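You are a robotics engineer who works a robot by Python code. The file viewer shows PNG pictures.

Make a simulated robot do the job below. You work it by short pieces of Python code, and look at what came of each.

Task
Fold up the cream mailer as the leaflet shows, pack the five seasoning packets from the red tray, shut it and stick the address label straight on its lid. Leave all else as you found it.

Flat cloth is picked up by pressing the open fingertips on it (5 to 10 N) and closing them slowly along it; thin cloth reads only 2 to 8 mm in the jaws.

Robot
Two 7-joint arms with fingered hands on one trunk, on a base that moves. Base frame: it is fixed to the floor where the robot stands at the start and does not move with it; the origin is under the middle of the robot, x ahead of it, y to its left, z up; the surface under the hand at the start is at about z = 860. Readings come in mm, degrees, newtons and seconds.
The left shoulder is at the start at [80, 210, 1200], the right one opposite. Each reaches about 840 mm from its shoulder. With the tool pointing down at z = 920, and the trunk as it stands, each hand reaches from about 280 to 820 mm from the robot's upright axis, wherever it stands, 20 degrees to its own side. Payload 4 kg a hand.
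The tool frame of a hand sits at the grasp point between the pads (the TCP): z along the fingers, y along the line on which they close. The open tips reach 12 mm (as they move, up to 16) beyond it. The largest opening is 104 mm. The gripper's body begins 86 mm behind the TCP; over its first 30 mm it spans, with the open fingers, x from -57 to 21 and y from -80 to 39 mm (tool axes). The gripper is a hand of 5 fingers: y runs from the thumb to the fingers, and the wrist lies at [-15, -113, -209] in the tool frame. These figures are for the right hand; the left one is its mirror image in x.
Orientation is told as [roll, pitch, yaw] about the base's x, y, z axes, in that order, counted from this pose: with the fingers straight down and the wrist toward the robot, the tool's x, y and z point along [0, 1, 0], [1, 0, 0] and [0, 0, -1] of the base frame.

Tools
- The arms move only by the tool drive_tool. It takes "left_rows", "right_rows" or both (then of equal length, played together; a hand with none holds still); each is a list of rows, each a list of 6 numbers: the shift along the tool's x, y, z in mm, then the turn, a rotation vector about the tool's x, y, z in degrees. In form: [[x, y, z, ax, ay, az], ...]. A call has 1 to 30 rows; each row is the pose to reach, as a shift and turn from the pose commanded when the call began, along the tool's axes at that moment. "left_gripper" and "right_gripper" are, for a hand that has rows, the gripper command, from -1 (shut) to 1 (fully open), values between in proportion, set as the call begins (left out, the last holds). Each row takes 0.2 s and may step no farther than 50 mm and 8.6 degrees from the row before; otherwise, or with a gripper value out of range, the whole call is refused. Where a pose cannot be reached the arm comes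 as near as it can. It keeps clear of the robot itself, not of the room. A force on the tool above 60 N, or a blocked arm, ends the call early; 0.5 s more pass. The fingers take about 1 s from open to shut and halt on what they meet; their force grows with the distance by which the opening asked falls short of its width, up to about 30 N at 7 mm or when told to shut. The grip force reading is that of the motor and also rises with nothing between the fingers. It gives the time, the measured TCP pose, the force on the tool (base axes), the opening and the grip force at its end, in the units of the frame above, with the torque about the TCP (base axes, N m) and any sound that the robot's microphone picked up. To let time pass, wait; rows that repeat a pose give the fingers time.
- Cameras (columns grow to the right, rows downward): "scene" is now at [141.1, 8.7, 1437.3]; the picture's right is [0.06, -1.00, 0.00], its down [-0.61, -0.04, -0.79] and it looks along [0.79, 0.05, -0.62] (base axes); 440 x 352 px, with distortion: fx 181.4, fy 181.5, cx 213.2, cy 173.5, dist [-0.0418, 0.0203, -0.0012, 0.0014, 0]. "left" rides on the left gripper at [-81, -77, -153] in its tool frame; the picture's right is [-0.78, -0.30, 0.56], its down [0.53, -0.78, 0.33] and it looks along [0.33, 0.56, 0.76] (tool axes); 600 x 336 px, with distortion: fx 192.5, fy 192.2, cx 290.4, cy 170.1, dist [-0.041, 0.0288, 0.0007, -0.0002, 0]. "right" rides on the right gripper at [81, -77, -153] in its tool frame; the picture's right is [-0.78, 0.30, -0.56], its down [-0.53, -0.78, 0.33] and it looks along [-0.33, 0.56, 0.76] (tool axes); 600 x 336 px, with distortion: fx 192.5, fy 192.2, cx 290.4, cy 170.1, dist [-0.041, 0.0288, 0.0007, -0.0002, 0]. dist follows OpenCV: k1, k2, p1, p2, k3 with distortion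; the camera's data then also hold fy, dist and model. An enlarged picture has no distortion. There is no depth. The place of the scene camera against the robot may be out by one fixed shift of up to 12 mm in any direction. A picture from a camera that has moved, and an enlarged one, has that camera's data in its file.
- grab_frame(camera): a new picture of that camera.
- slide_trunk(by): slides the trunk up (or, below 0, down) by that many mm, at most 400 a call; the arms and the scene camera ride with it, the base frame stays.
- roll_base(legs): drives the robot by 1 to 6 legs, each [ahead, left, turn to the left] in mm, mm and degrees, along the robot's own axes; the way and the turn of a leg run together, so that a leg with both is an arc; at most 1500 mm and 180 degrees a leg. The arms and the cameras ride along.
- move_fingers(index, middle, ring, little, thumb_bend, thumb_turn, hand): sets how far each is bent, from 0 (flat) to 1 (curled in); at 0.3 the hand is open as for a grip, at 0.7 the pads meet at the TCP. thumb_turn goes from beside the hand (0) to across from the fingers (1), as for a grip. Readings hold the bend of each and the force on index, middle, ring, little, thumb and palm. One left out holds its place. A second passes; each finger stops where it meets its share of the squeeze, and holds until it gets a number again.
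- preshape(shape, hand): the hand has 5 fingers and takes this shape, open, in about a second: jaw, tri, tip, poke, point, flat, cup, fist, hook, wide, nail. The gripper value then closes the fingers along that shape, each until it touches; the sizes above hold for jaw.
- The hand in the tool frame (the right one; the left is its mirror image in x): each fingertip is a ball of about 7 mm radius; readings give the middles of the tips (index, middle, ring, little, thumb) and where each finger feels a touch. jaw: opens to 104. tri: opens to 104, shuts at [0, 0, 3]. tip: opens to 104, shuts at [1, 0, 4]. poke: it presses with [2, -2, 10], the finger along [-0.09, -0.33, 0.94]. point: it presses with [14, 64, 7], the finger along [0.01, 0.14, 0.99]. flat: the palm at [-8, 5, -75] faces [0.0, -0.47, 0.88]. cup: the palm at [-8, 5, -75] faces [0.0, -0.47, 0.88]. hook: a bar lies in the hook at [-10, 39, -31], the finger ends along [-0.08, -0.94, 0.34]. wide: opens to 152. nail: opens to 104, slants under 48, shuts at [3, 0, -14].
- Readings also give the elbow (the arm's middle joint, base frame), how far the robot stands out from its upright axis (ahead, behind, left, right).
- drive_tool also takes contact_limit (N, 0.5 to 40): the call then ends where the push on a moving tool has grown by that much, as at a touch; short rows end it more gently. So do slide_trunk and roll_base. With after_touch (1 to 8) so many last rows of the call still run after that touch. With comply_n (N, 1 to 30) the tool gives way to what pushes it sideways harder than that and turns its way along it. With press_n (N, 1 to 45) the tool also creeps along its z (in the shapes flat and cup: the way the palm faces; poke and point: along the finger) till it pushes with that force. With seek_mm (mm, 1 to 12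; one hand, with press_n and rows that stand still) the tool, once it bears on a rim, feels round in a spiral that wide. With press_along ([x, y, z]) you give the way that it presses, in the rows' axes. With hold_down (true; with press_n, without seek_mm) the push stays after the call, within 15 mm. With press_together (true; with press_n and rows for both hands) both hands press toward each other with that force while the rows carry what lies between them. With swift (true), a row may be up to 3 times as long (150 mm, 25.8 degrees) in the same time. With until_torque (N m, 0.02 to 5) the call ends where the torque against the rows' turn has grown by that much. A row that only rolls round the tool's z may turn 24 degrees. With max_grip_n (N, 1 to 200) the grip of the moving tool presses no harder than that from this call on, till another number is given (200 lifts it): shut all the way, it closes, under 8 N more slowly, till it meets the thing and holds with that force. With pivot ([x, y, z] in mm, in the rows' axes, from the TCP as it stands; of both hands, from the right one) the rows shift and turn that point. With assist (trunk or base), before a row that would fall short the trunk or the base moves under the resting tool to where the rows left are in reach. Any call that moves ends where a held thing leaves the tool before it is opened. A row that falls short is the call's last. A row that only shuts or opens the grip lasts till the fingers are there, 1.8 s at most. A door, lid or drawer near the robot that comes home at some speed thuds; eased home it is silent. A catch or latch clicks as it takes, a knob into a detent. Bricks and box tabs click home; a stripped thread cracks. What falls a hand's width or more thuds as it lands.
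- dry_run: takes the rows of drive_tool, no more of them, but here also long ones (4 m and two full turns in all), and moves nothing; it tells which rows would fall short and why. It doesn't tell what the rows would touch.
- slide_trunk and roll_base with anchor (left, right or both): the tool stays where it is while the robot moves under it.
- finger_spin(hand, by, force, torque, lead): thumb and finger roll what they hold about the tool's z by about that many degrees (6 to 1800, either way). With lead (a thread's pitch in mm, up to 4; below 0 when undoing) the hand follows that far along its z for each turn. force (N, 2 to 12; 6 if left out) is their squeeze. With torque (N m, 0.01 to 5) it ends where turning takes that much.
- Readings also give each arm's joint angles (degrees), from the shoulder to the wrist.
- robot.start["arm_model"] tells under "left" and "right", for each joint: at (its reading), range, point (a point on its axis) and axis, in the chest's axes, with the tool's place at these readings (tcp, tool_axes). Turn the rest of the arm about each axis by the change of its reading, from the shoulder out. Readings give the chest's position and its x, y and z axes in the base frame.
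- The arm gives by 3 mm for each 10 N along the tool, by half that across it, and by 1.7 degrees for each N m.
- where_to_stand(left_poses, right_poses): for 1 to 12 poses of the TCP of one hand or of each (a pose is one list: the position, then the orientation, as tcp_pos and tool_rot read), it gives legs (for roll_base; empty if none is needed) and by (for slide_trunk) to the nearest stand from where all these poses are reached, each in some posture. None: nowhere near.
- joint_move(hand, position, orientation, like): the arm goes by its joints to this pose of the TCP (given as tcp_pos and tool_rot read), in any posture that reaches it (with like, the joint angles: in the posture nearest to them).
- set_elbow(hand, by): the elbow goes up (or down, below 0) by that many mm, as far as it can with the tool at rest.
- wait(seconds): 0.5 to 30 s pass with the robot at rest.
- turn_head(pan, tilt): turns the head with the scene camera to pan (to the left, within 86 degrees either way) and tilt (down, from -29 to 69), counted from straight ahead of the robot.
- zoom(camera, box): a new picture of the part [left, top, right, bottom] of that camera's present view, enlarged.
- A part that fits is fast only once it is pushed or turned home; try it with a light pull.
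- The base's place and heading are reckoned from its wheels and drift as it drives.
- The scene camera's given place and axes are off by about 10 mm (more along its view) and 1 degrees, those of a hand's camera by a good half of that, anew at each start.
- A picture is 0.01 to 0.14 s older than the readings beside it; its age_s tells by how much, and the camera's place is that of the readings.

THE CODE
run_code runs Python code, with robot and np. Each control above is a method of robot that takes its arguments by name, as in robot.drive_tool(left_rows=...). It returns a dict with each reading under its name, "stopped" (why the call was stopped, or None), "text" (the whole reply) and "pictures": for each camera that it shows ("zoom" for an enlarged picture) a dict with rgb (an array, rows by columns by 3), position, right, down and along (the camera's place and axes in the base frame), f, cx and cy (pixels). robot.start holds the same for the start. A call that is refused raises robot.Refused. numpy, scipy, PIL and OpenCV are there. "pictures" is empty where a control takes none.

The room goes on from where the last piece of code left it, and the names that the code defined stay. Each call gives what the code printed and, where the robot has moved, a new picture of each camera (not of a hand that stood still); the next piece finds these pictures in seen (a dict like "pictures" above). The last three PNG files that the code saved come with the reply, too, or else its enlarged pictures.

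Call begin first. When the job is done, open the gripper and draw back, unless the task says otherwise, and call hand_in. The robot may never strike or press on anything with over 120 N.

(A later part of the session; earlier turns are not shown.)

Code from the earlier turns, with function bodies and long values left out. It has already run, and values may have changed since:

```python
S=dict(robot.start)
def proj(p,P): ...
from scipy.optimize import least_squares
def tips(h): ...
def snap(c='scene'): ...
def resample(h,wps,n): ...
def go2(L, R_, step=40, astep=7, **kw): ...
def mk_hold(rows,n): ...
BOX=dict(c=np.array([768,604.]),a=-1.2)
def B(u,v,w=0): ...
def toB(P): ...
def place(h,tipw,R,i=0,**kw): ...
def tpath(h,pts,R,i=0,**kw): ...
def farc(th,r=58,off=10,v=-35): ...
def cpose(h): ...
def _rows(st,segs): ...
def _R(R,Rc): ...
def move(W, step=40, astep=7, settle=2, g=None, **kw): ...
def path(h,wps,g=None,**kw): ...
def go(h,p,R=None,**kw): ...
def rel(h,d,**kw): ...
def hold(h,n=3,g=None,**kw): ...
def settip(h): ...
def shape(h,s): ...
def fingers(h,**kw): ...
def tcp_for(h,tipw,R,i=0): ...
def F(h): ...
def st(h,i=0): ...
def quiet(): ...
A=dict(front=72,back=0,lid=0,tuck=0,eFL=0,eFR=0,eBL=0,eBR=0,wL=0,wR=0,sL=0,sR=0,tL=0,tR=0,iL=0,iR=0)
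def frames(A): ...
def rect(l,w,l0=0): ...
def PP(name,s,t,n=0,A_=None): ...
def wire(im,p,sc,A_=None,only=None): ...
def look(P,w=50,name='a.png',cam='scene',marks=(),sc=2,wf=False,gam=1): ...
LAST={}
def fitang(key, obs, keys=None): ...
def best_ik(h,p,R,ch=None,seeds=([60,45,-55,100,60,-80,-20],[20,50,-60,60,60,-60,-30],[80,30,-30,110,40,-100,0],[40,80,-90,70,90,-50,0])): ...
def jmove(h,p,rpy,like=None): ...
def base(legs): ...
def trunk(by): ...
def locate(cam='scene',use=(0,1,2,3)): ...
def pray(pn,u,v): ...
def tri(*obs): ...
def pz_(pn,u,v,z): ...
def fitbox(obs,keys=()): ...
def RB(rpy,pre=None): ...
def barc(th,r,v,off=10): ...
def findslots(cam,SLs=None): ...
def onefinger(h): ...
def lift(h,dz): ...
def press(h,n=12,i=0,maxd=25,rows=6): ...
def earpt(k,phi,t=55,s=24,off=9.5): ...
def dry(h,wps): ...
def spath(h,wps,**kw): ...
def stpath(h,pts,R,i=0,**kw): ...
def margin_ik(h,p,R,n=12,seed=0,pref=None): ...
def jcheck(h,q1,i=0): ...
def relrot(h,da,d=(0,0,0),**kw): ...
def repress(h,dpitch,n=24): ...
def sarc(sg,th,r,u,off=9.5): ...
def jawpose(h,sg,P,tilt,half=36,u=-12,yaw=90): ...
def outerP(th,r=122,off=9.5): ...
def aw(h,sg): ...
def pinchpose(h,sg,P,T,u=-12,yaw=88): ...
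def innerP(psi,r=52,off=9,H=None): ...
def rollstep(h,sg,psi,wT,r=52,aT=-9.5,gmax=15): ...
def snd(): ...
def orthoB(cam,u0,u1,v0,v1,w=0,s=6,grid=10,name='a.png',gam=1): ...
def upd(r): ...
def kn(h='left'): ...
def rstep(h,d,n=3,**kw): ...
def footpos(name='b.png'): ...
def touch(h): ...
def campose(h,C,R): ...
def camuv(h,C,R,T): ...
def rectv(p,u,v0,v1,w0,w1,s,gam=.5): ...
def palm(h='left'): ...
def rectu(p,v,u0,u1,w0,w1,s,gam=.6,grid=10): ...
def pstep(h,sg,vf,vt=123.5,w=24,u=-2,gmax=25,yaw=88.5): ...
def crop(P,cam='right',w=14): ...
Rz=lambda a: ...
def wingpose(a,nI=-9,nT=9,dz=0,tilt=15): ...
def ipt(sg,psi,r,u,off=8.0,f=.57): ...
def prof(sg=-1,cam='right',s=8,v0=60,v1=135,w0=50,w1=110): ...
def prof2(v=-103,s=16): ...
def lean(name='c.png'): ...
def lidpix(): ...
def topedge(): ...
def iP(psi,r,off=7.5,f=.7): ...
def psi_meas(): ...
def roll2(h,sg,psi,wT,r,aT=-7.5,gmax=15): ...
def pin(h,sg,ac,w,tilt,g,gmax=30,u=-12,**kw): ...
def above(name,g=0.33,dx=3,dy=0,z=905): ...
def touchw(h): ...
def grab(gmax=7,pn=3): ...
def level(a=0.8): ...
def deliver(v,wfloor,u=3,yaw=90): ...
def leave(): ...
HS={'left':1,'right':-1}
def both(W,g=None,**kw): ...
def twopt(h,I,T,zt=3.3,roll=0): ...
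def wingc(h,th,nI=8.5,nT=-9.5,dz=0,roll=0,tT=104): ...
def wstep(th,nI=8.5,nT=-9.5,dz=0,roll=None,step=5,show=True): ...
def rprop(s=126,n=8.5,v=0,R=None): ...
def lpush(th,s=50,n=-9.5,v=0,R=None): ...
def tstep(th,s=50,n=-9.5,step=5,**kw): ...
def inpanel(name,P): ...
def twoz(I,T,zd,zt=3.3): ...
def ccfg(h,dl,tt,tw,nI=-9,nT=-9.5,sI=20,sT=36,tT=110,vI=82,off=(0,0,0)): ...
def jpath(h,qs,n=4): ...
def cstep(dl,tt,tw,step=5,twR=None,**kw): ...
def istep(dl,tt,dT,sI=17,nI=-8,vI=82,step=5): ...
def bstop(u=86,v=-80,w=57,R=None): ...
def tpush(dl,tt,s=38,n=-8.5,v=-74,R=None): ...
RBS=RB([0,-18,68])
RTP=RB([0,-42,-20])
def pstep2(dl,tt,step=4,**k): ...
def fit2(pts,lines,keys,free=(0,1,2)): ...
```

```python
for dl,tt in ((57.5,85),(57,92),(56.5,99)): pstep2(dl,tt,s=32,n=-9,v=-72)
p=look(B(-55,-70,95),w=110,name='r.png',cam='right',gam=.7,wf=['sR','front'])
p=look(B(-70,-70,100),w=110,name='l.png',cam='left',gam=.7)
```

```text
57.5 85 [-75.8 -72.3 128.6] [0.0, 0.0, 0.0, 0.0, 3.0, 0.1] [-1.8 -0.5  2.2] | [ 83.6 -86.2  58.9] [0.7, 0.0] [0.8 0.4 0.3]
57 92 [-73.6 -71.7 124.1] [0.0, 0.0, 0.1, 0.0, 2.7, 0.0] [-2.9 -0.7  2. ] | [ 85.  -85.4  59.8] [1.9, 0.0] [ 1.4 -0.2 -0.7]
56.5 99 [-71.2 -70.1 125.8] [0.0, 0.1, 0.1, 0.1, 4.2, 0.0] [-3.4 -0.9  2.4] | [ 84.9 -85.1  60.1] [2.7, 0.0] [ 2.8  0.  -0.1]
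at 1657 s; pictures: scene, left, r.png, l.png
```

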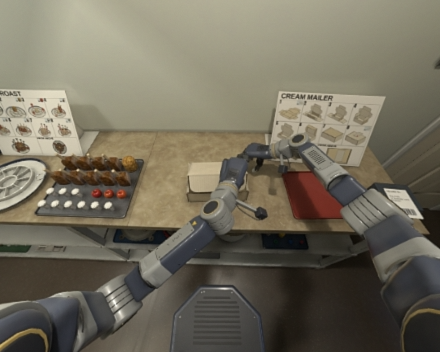

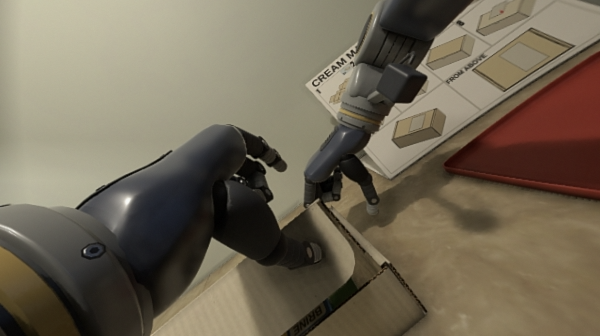

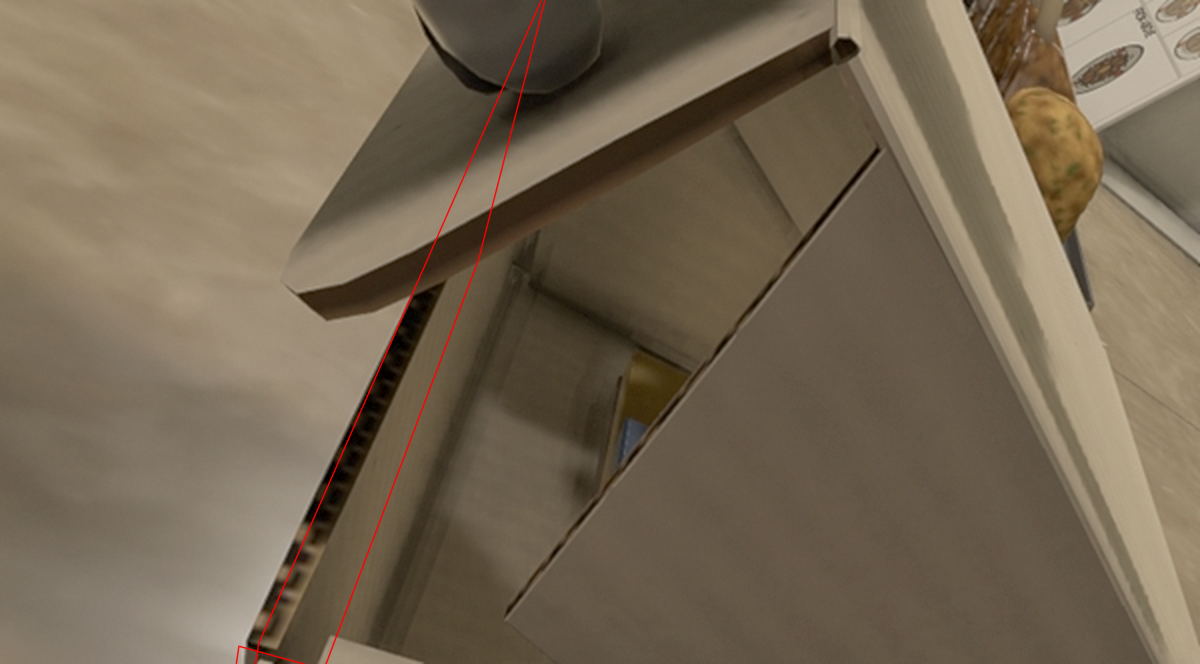

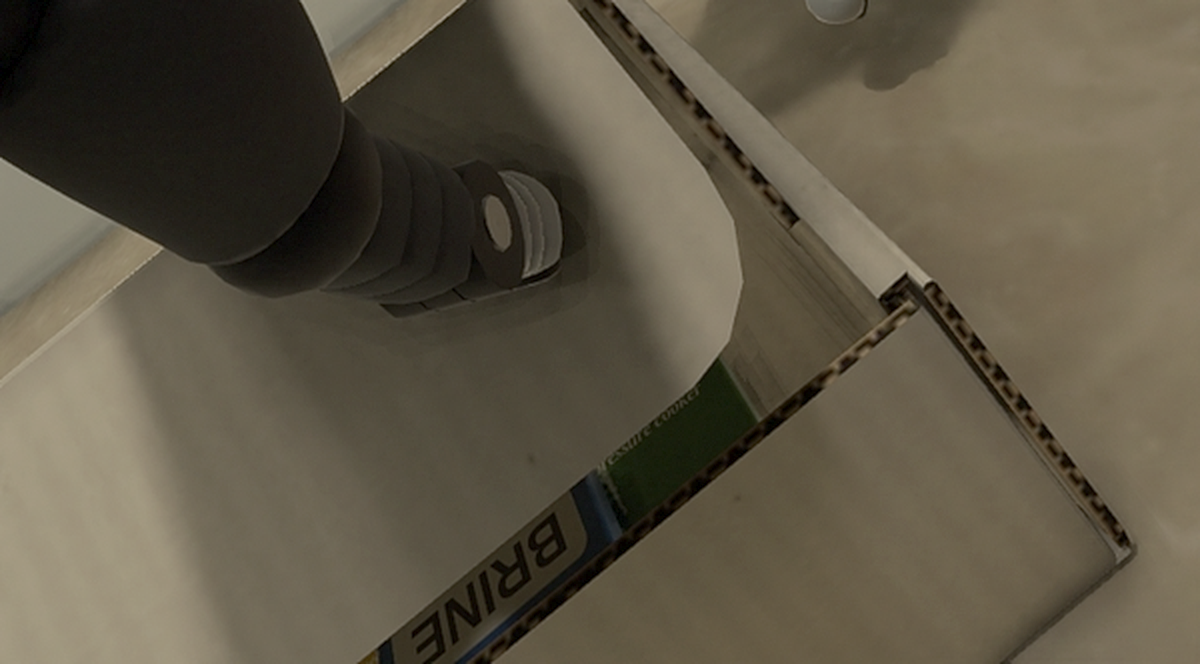

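```python
def onv(pn,u,v,vv):
    o,d=pray(pn,u,v); a=toB(o); b=toB(o+d); k=(vv-a[1])/(b[1]-a[1]); return (a+k*(b-a))[[0,2]].round(1)
print('cam',toB(LAST['r']['position']))
print('crease',onv('r',845,47,-106),'tuck side outer',onv('r',825,32,-101),onv('r',420,250,-101),'tip',onv('r',283,283,-88),onv('r',283,283,-80),'wall inner',onv('r',278,650,-110),'wing',onv('r',506,617,-107))
print(inpanel('tuck',tips('left')[4]))
```

```text
cam [ -61.6 -211.5  172.7]
crease [-47.  147.8] tuck side outer [-48.1 146.6] [-70.2 111.6] tip [-80.8  94.3] [-82.   89.3] wall inner [-73.8  66.1] wing [-55.8  78.2]
[ 30.1 -70.1  -1.5]
at 1657 s; pictures: none, as the robot has not moved
```

```python
for dl,tt in ((57,106),(57.5,113)): pstep2(dl,tt,s=32,n=-9,v=-72)
p=look(B(-55,-70,95),w=110,name='r.png',cam='right',gam=.7)
p=look(B(-70,-70,100),w=110,name='l.png',cam='left',gam=.7)
```

```text
57 106 [-66.9 -71.  121.9] [0.0, 0.0, 0.1, 0.0, 4.6, 0.0] [-4.2 -0.2  2. ] | [ 84.1 -86.9  58.7] [2.9, 0.0] [ 2.3 -0.1  0.4]
57.5 113 [-63.5 -72.1 119.5] [0.0, 0.0, 0.0, 0.0, 4.7, 0.0] [-4.1 -0.1  3. ] | [ 84.4 -87.   58.5] [3.4, 0.0] [ 3.2  0.2 -0.1]
at 1660 s; pictures: scene, left, r.png, l.png
```

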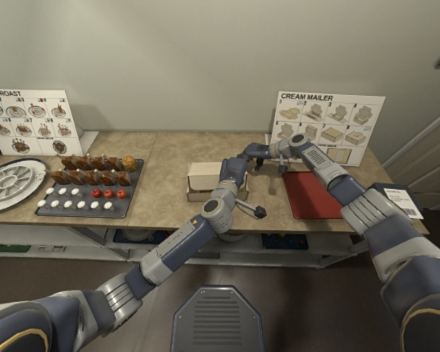

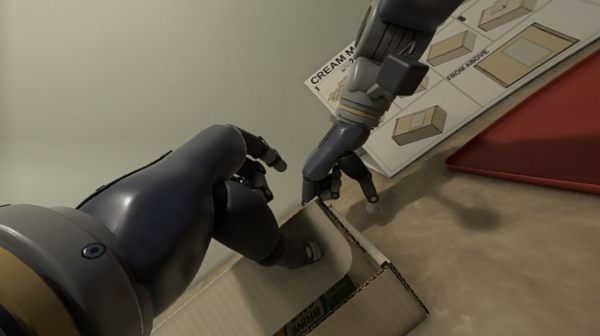

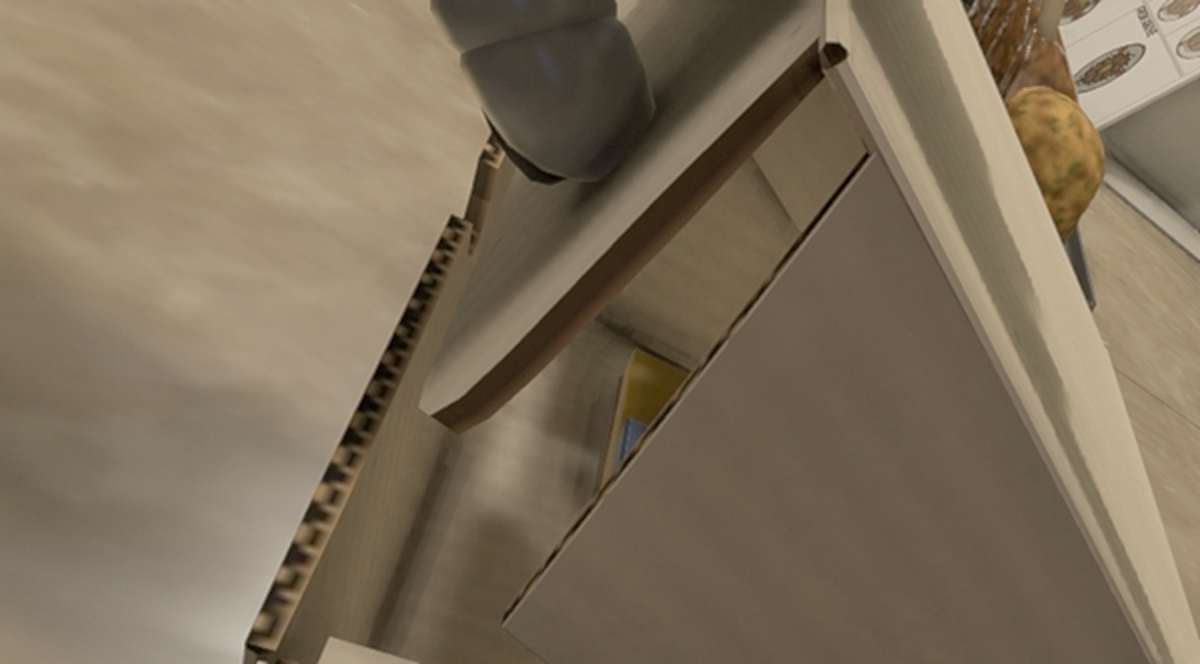

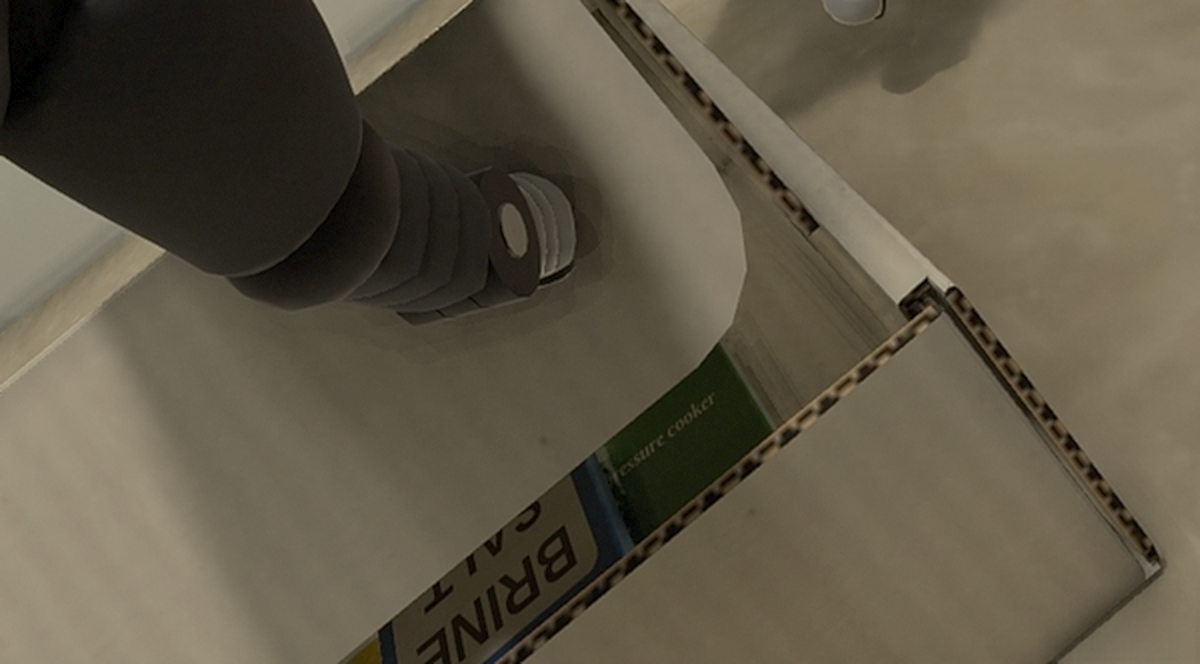

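```python
print('crease',onv('r',833,55,-106),'tip',onv('r',420,405,-84),onv('r',420,405,-78),onv('r',470,262,-45))
A.update(lid=57.5,tuck=104)
p=look(B(-65,70,90),w=30,name='a.png',wf=['tuck','front','sL'],gam=.7)
p=look(B(-70,0,85),w=45,name='r.png',cam='right',gam=.5)
p=look(B(-70,30,80),w=110,name='l.png',cam='left',gam=.7,wf=['tuck','front'])
```

```text
crease [-47.5 146.7] tip [-68.6  84.4] [-68.9  80.3] [-69.2  82.3]
at 1660 s; pictures: a.png, r.png, l.png
```

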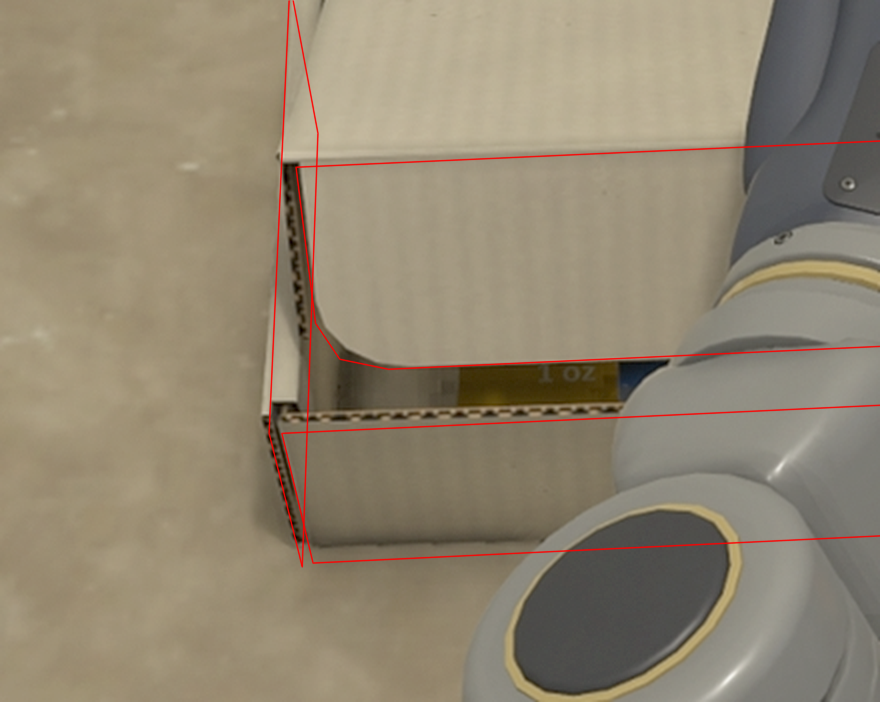

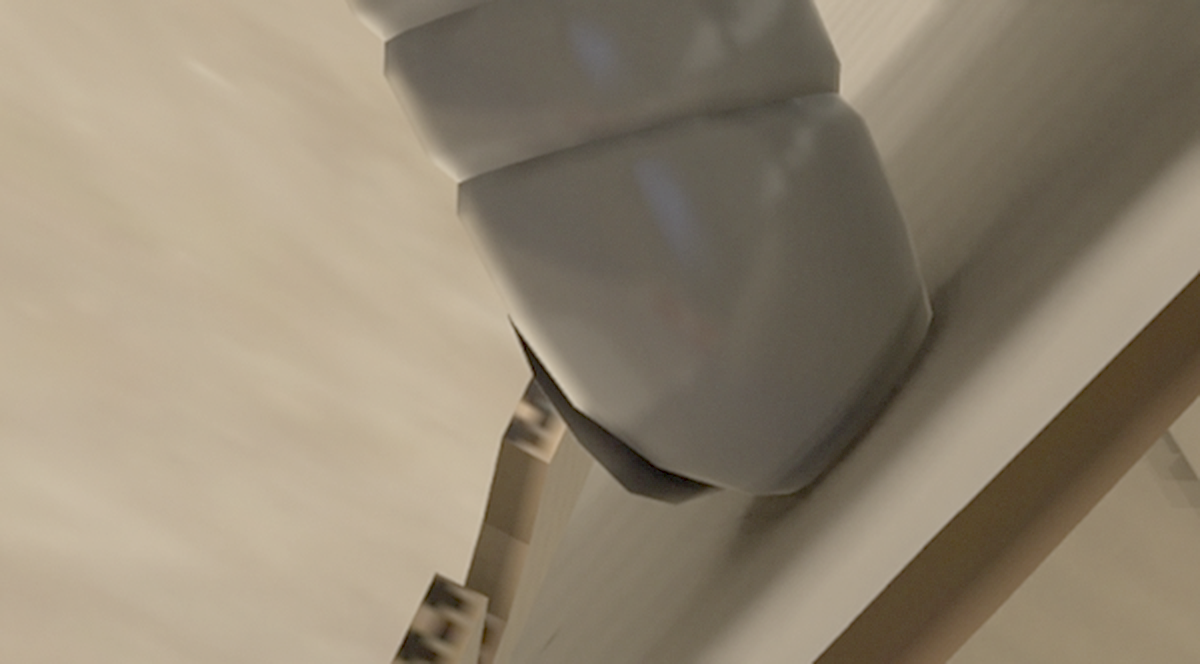

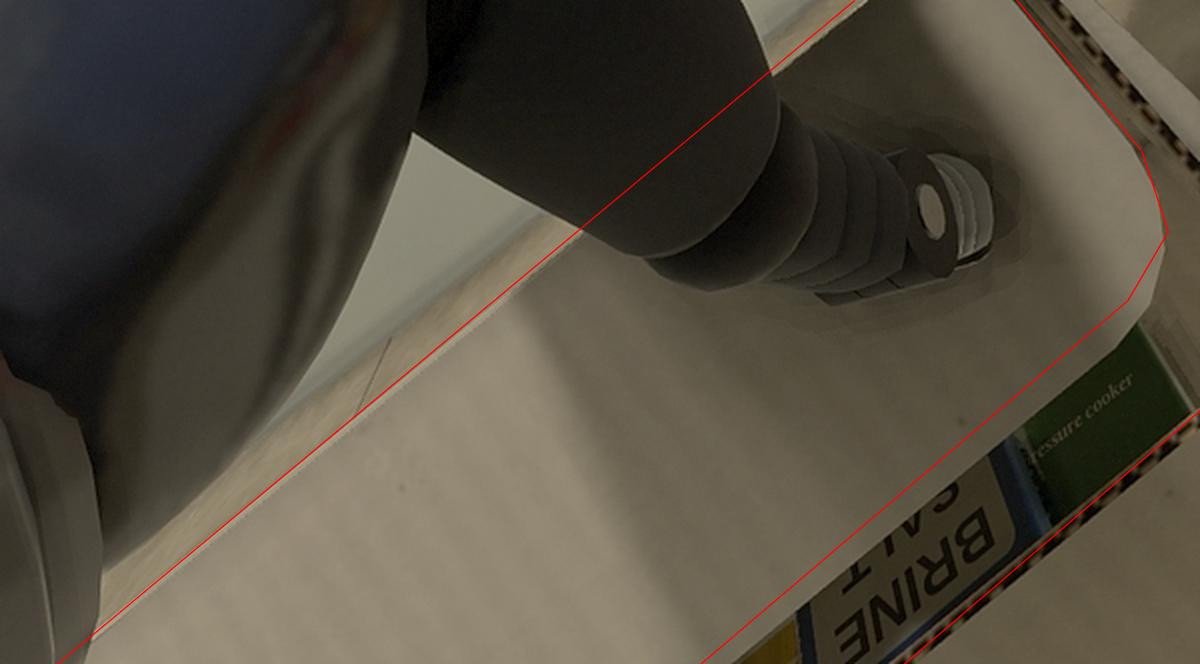

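```python
for dl,tt in ((60.5,113),(63.5,113),(66,112)): pstep2(dl,tt,s=32,n=-9,v=-72,step=3)
p=look(B(-60,-70,80),w=110,name='r.png',cam='right',gam=.7)
p=look(B(-70,-50,80),w=130,name='l.png',cam='left',gam=.7)
p=look(B(-65,70,80),w=30,name='a.png',gam=.7)
```

```text
60.5 113 [-66.7 -71.9 110.6] [0.0, 0.1, 0.1, 0.0, 3.6, 0.1] [-3.6  0.1  2.2] | [ 85.1 -86.   59.4] [2.5, 0.0] [2.8 0.2 0.5]
63.5 113 [-68.4 -69.2 102.8] [0.1, 0.0, 0.1, 0.0, 3.7, 0.0] [-3.5 -0.2  2. ] | [ 84.1 -85.5  58.9] [3.1, 0.0] [2.7 0.7 0.3]
66 112 [-70.3 -71.6  98.3] [0.0, 0.1, 0.0, 0.0, 4.2, 0.0] [-3.8 -0.3  2.5] | [ 84.8 -85.6  58.8] [2.9, 0.1] [3.3 0.5 0.6]
at 1664 s; pictures: scene, left, r.png, l.png, a.png
```

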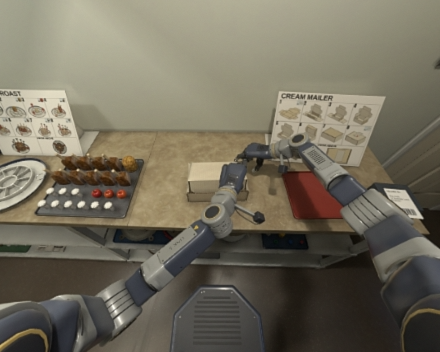

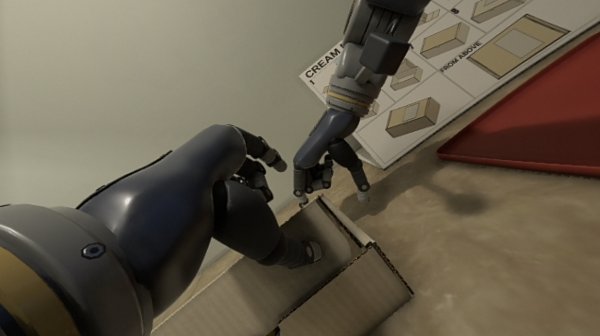

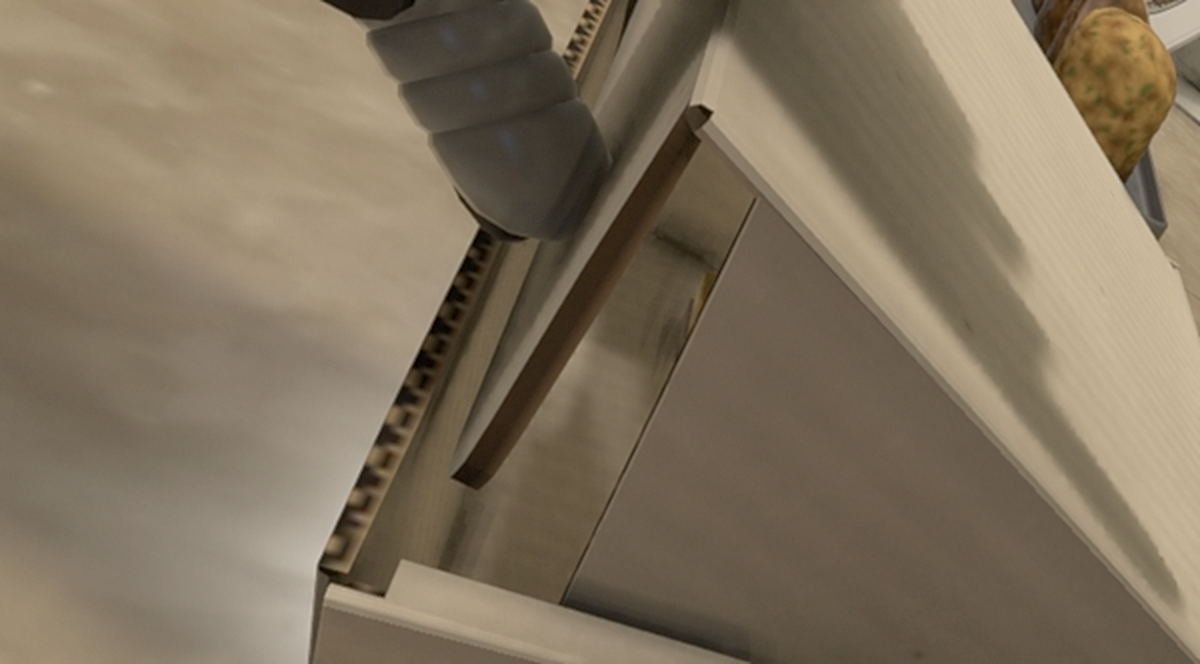

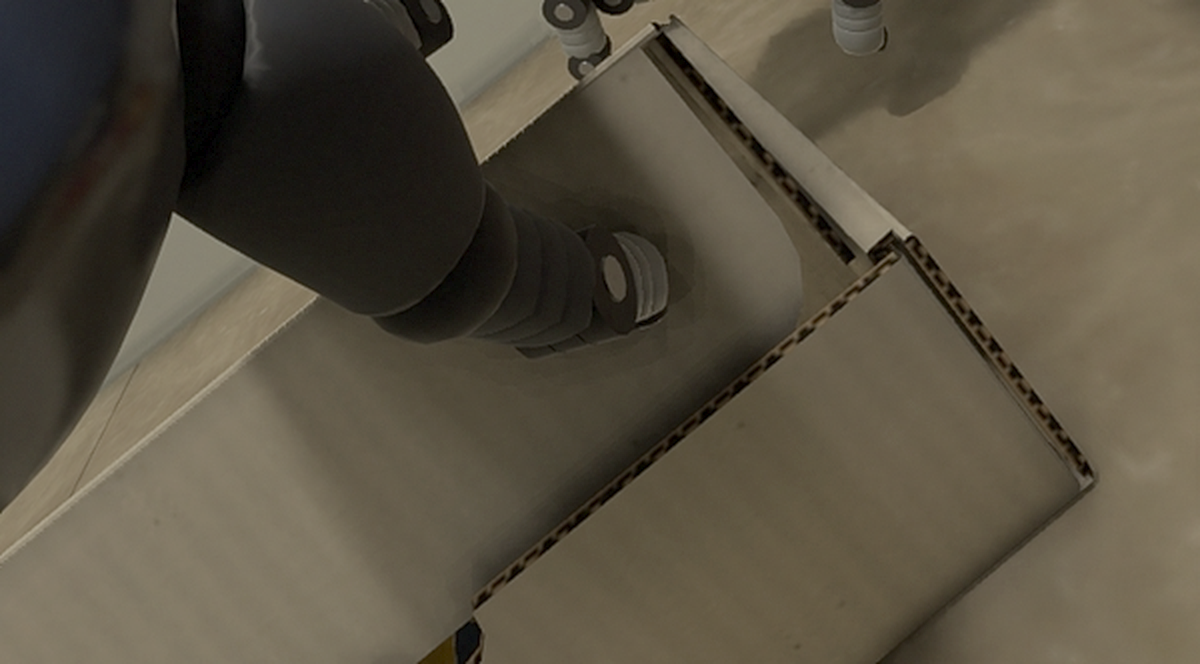

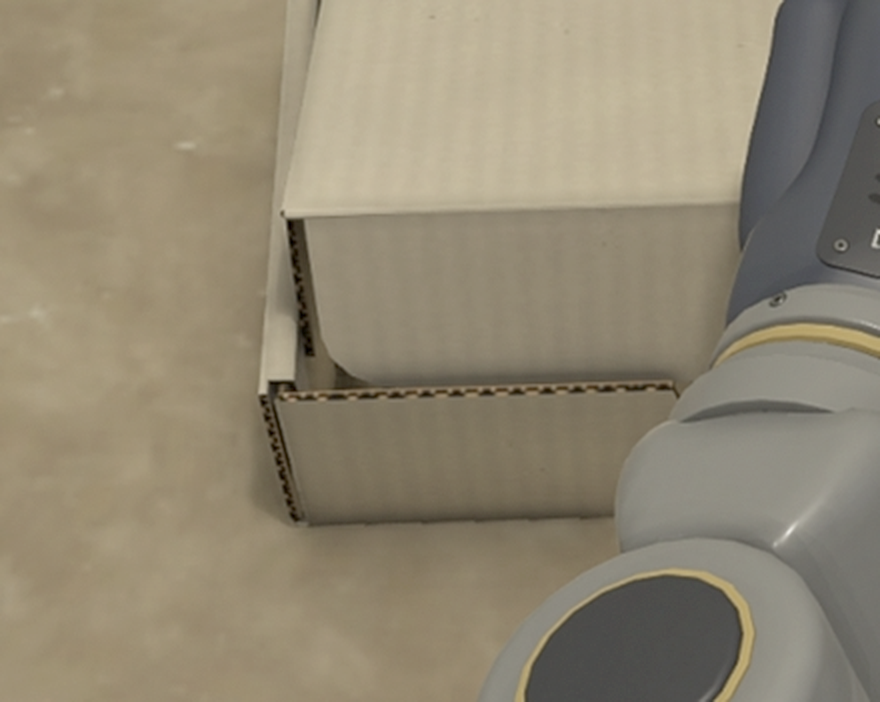

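```python
for dl,tt in ((69,110),(72,107)): pstep2(dl,tt,s=32,n=-9,v=-72,step=3)
rel('left',[-6,0,0]); print(F('left'),F('right'))
rel('left',[-14,0,5]); print(F('left'),F('right'))
p=look(B(-60,-70,80),w=110,name='r.png',cam='right',gam=.7)
p=look(B(-70,-50,80),w=130,name='l.png',cam='left',gam=.7)
p=look(B(-65,70,80),w=30,name='a.png',gam=.7)
```

```text
69 110 [-73.2 -70.6  90.4] [0.0, 0.0, 0.1, 0.0, 2.8, 0.0] [-2.6 -0.4  1.6] | [ 84.8 -85.6  58.7] [2.8, 0.0] [ 2.7  0.  -0.1]
72 107 [-73.3 -70.5  83.5] [0.0, 0.1, 0.0, 0.1, 2.5, 0.0] [-2.5 -0.1  1.4] | [ 84.7 -85.5  58.7] [2.7, 0.0] [2.7 0.1 0.6]
[-0.3  0.1  0.1] [ 0.4 -0.2  0.4]
[-0.2  0.2  0.3] [0.5 0.2 0.1]
at 1667 s; pictures: scene, left, r.png, l.png, a.png
```

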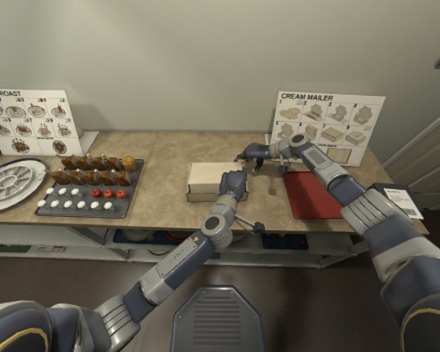

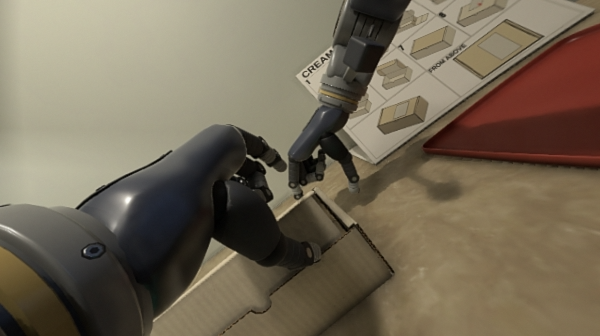

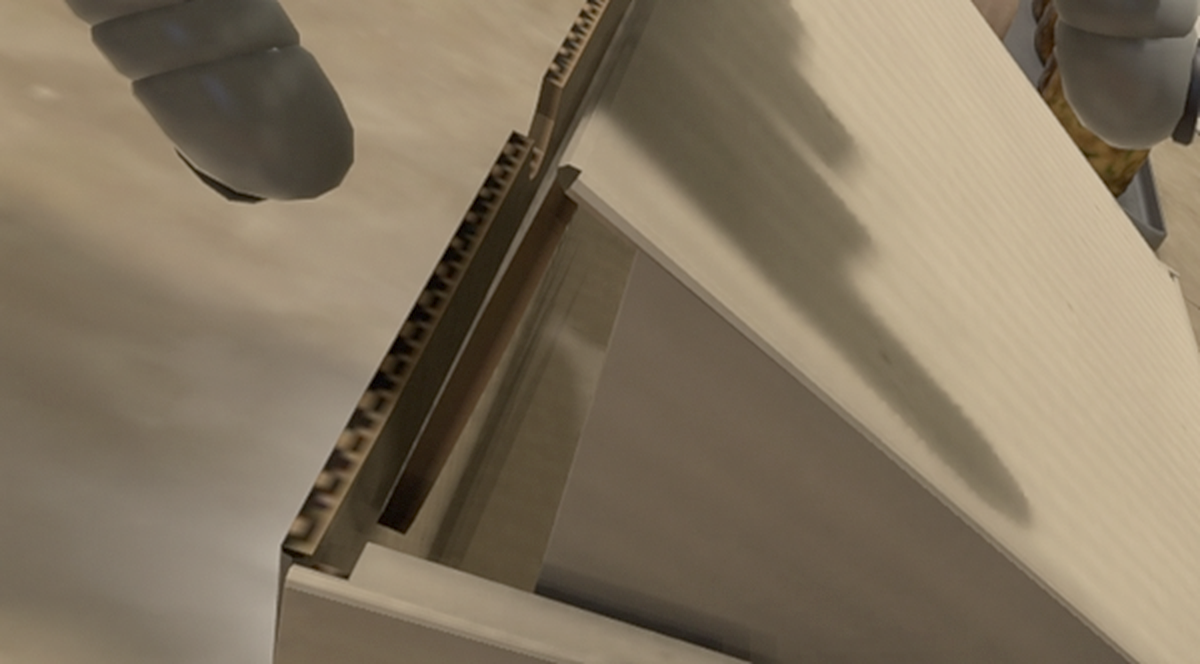

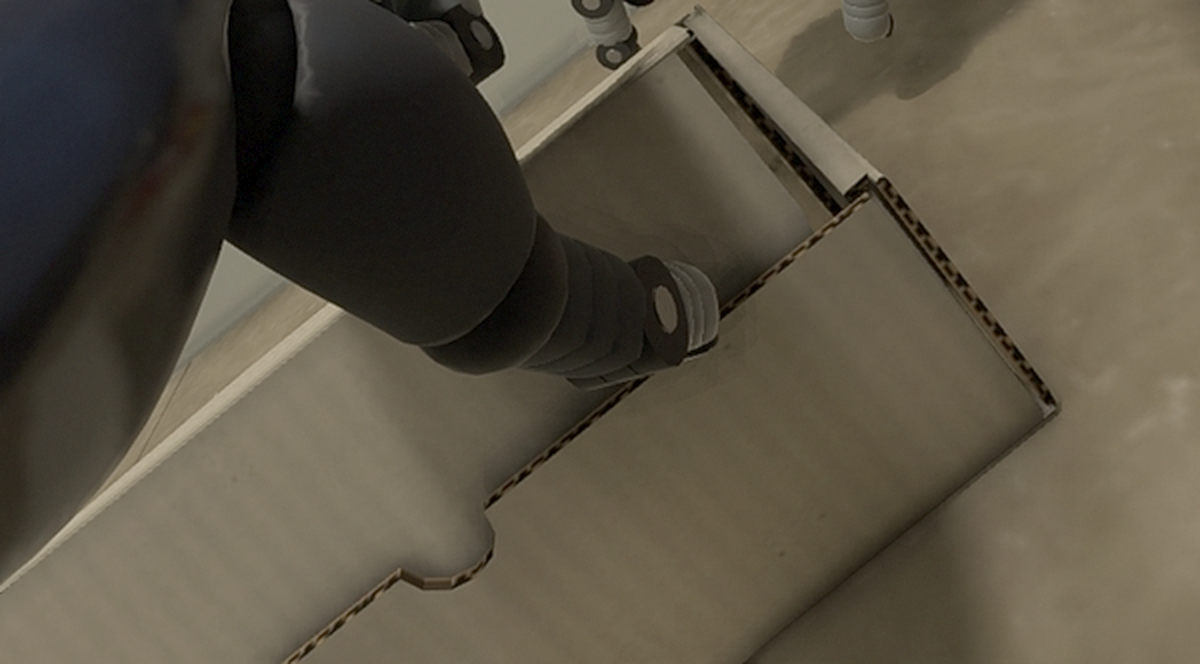

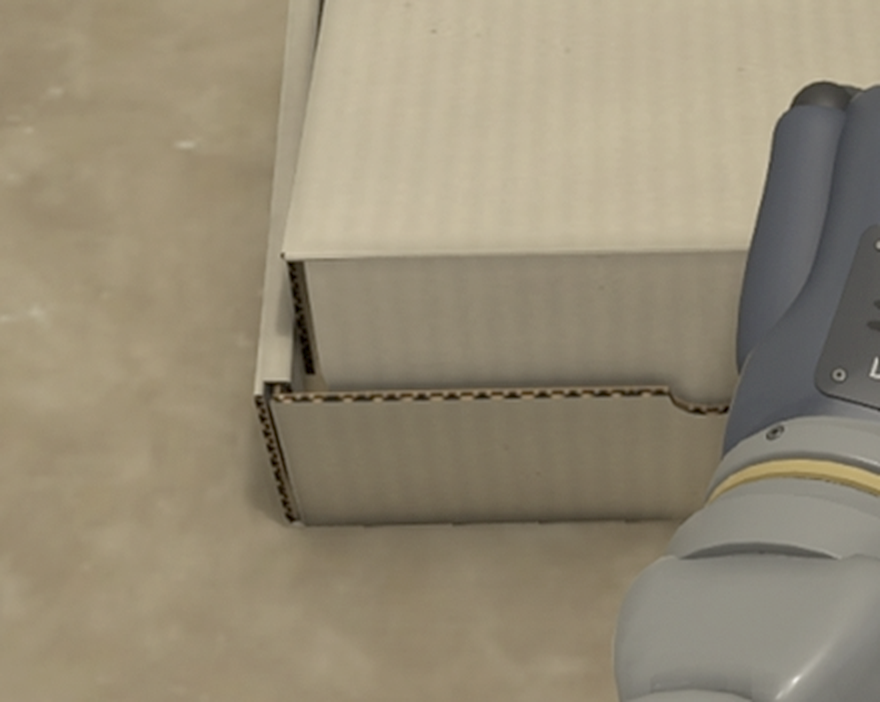

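```python
p,R=cpose('left')
RPK=RB([0,-22,-25])
both({'left':[(p+[-10,0,60],R),(B(-70,10,240),RPK)]},step=25)
shape('left','poke')
both({'left':[tcp_for('left',B(-50,0,135),RPK,0)]},step=25)
for w,u in ((118,-51),(105,-53),(95,-54),(86,-55),(80,-55)):
    both({'left':[tcp_for('left',B(u,0,w),RPK,0)]},step=4)
    print(w,toB(tips('left'))[0].round(1),S['left_finger forces'][0],F('left'),F('right'))
p=look(B(-30,-90,70),w=130,name='r.png',cam='right',gam=.7)
p=look(B(-30,30,70),w=55,name='a.png',gam=.8)
```

```text
118 [-50.7  -1.9 119.1] 1.6 [ 0.3 -0.2  1.3] [-0.2 -0.   0.1]
105 [-55.1  -2.2 104.6] 1.4 [0.3 0.2 1.6] [ 0.  -0.   0.1]
95 [-57.6  -0.6  95.3] 1.8 [ 0.4 -0.2  1.8] [-0.1  0.4 -0.1]
86 [-55.8  -0.9  86.5] 1.7 [-0.2  0.4  1.6] [ 0.1 -0.   0.2]
80 [-57.3  -1.2  80.5] 1.6 [-0.6  0.3  2. ] [-0.1  0.3 -0.1]
at 1681 s; pictures: scene, left, r.png, a.png
```

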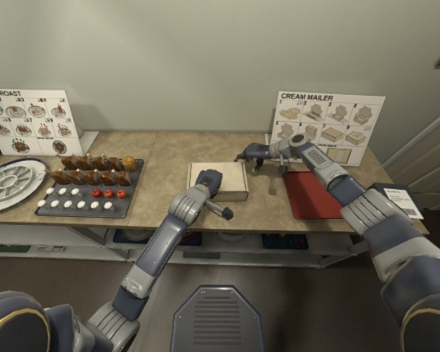

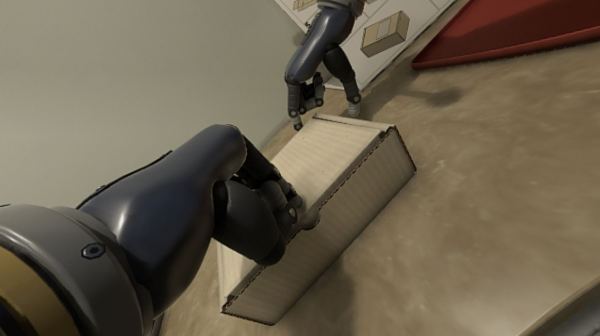

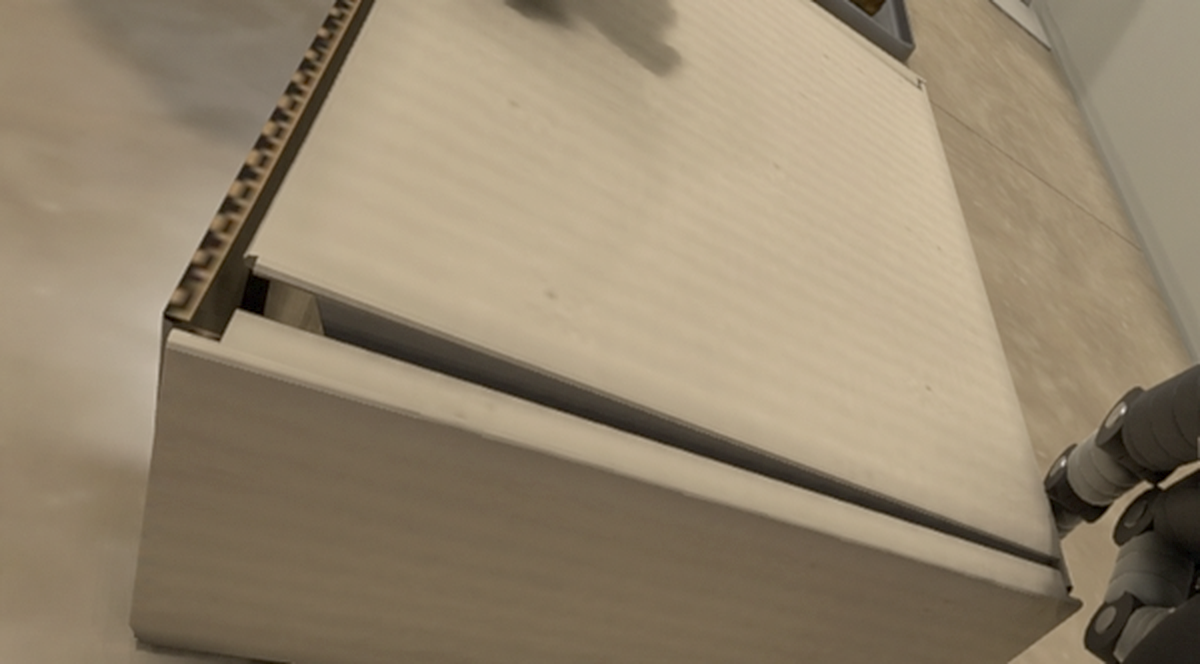

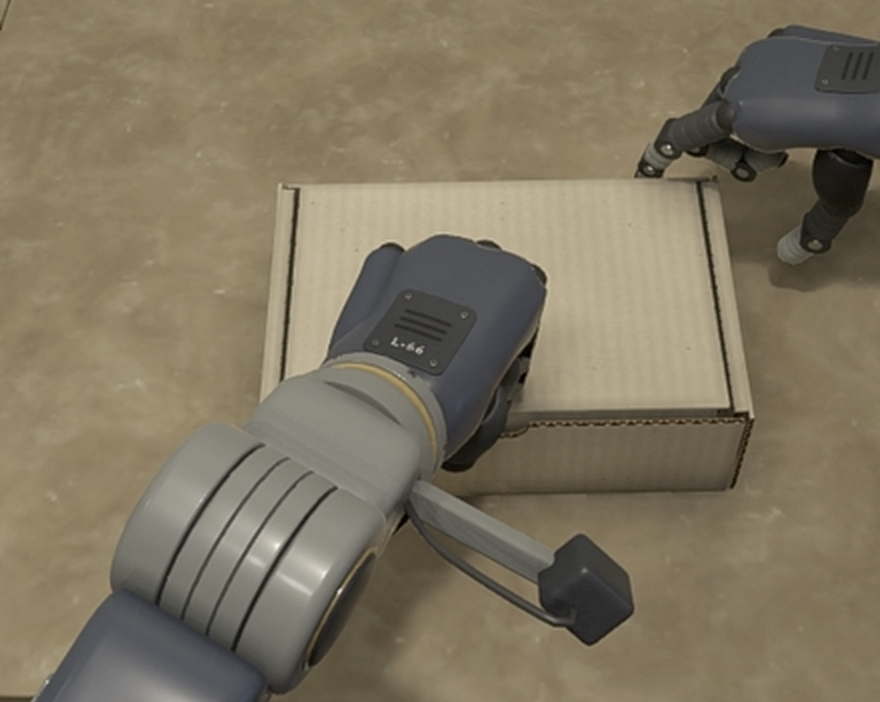

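```python
for w in (77,74,71,68):
    both({'left':[tcp_for('left',B(-55,0,w),RPK,0)]},step=2)
    print(w,toB(tips('left'))[0].round(1),S['left_finger forces'][0],F('left'),F('right'))
    if F('left')[2]>5.5: break
p=look(B(-30,-90,70),w=130,name='a.png',cam='right',gam=.7)
upd(robot.wait(seconds=2))
both({'left':[tcp_for('left',B(-55,0,110),RPK,0)]},step=4)
upd(robot.wait(seconds=2))
p=look(B(-30,-90,70),w=130,name='r.png',cam='right',gam=.7)
print(snd())
```

```text
77 [-55.5  -3.   80.1] 1.3 [-0.1 -0.4  1.4] [ 0.2 -0.3  0. ]
74 [-56.3  -1.4  73.9] 1.8 [ 0.5 -0.3  2.1] [0.5 0.6 0.2]
71 [-54.5  -2.1  73.7] 3.5 [-0.4  0.7  3.3] [ 0.1 -0.  -0.1]
68 [-62.7  -0.8  73.2] 7.6 [ 2.3 -0.8  7.8] [-0.4  0.1  0.2]
[]
at 1692 s; pictures: scene, left, a.png, r.png
```

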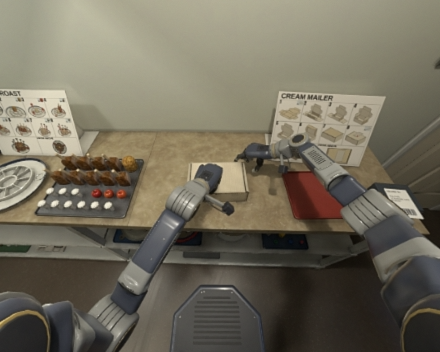

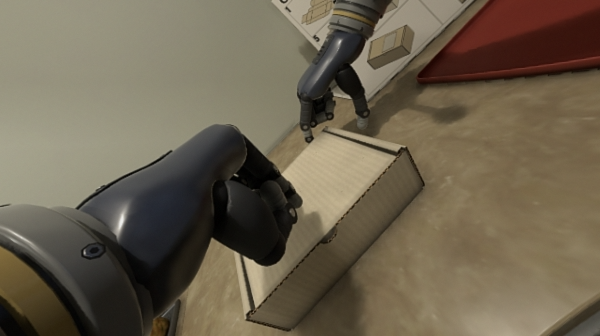

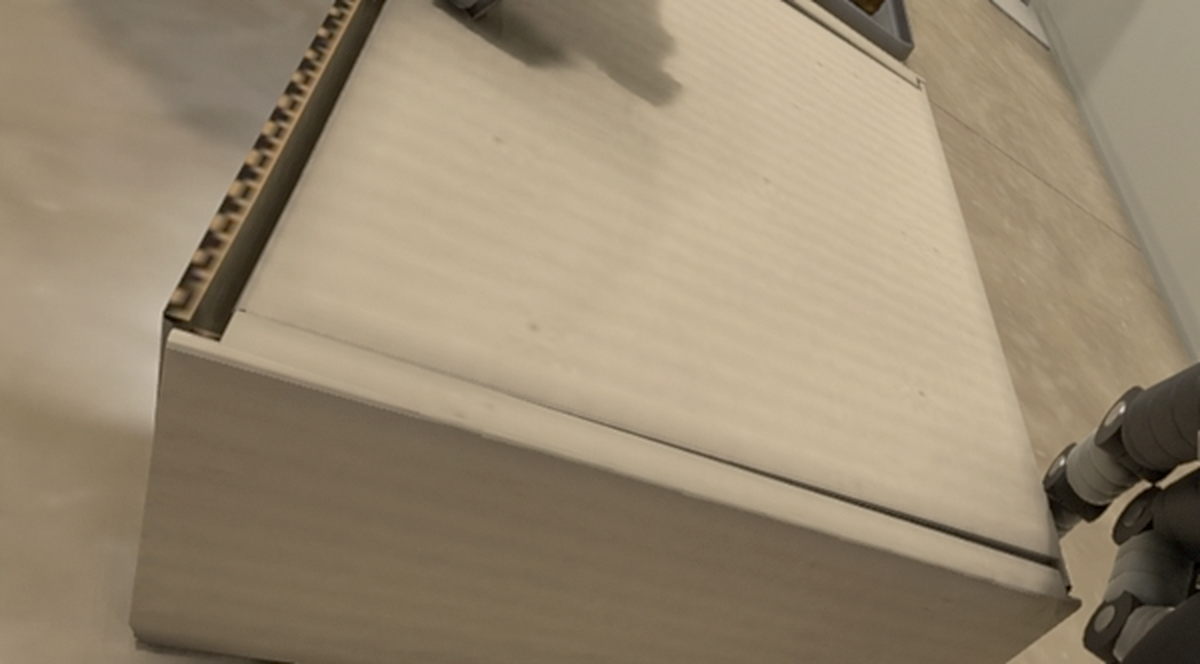

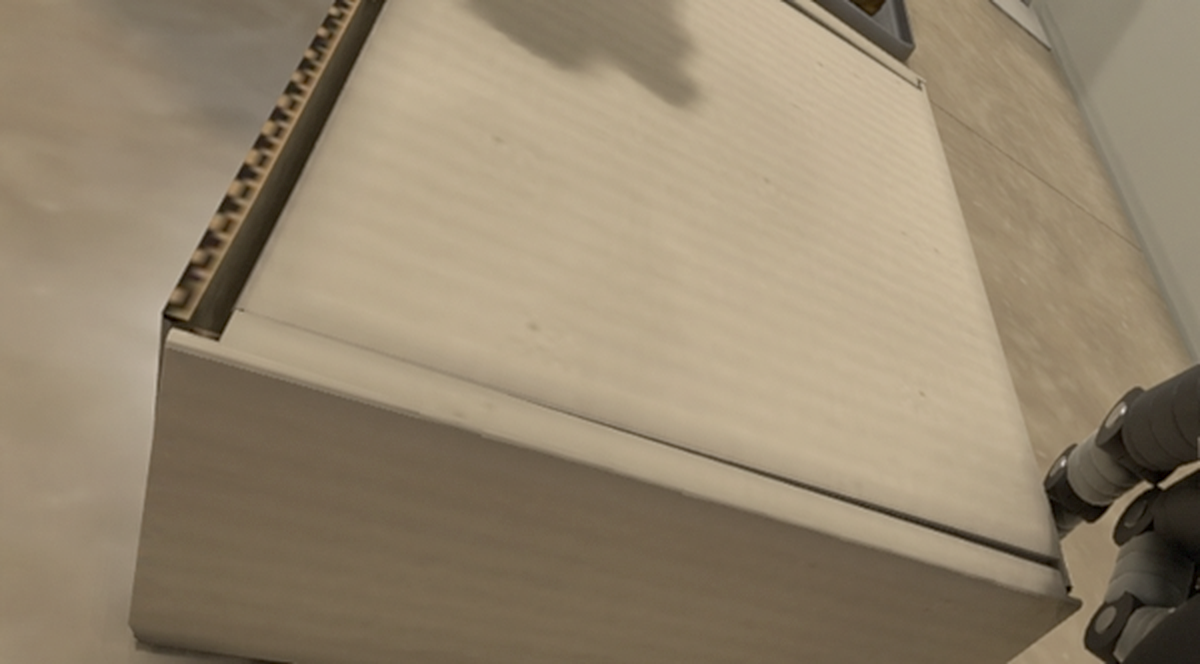

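```python
both({'right':[bstop(98,-84,62,RBS),bstop(98,-90,130,RBS),bstop(40,-200,220,RBS)]},step=15)
p,R=cpose('left')
both({'left':[(p+[0,0,60],R),(B(-90,190,250),RB([0,-22,-25]))]},step=25)
p=look(B(0,0,70),w=55,name='a.png',gam=.9)
p=look(np.array([930,50,960]),w=45,name='b.png')
```

```text
at 1700 s; pictures: scene, right, left, a.png, b.png
```

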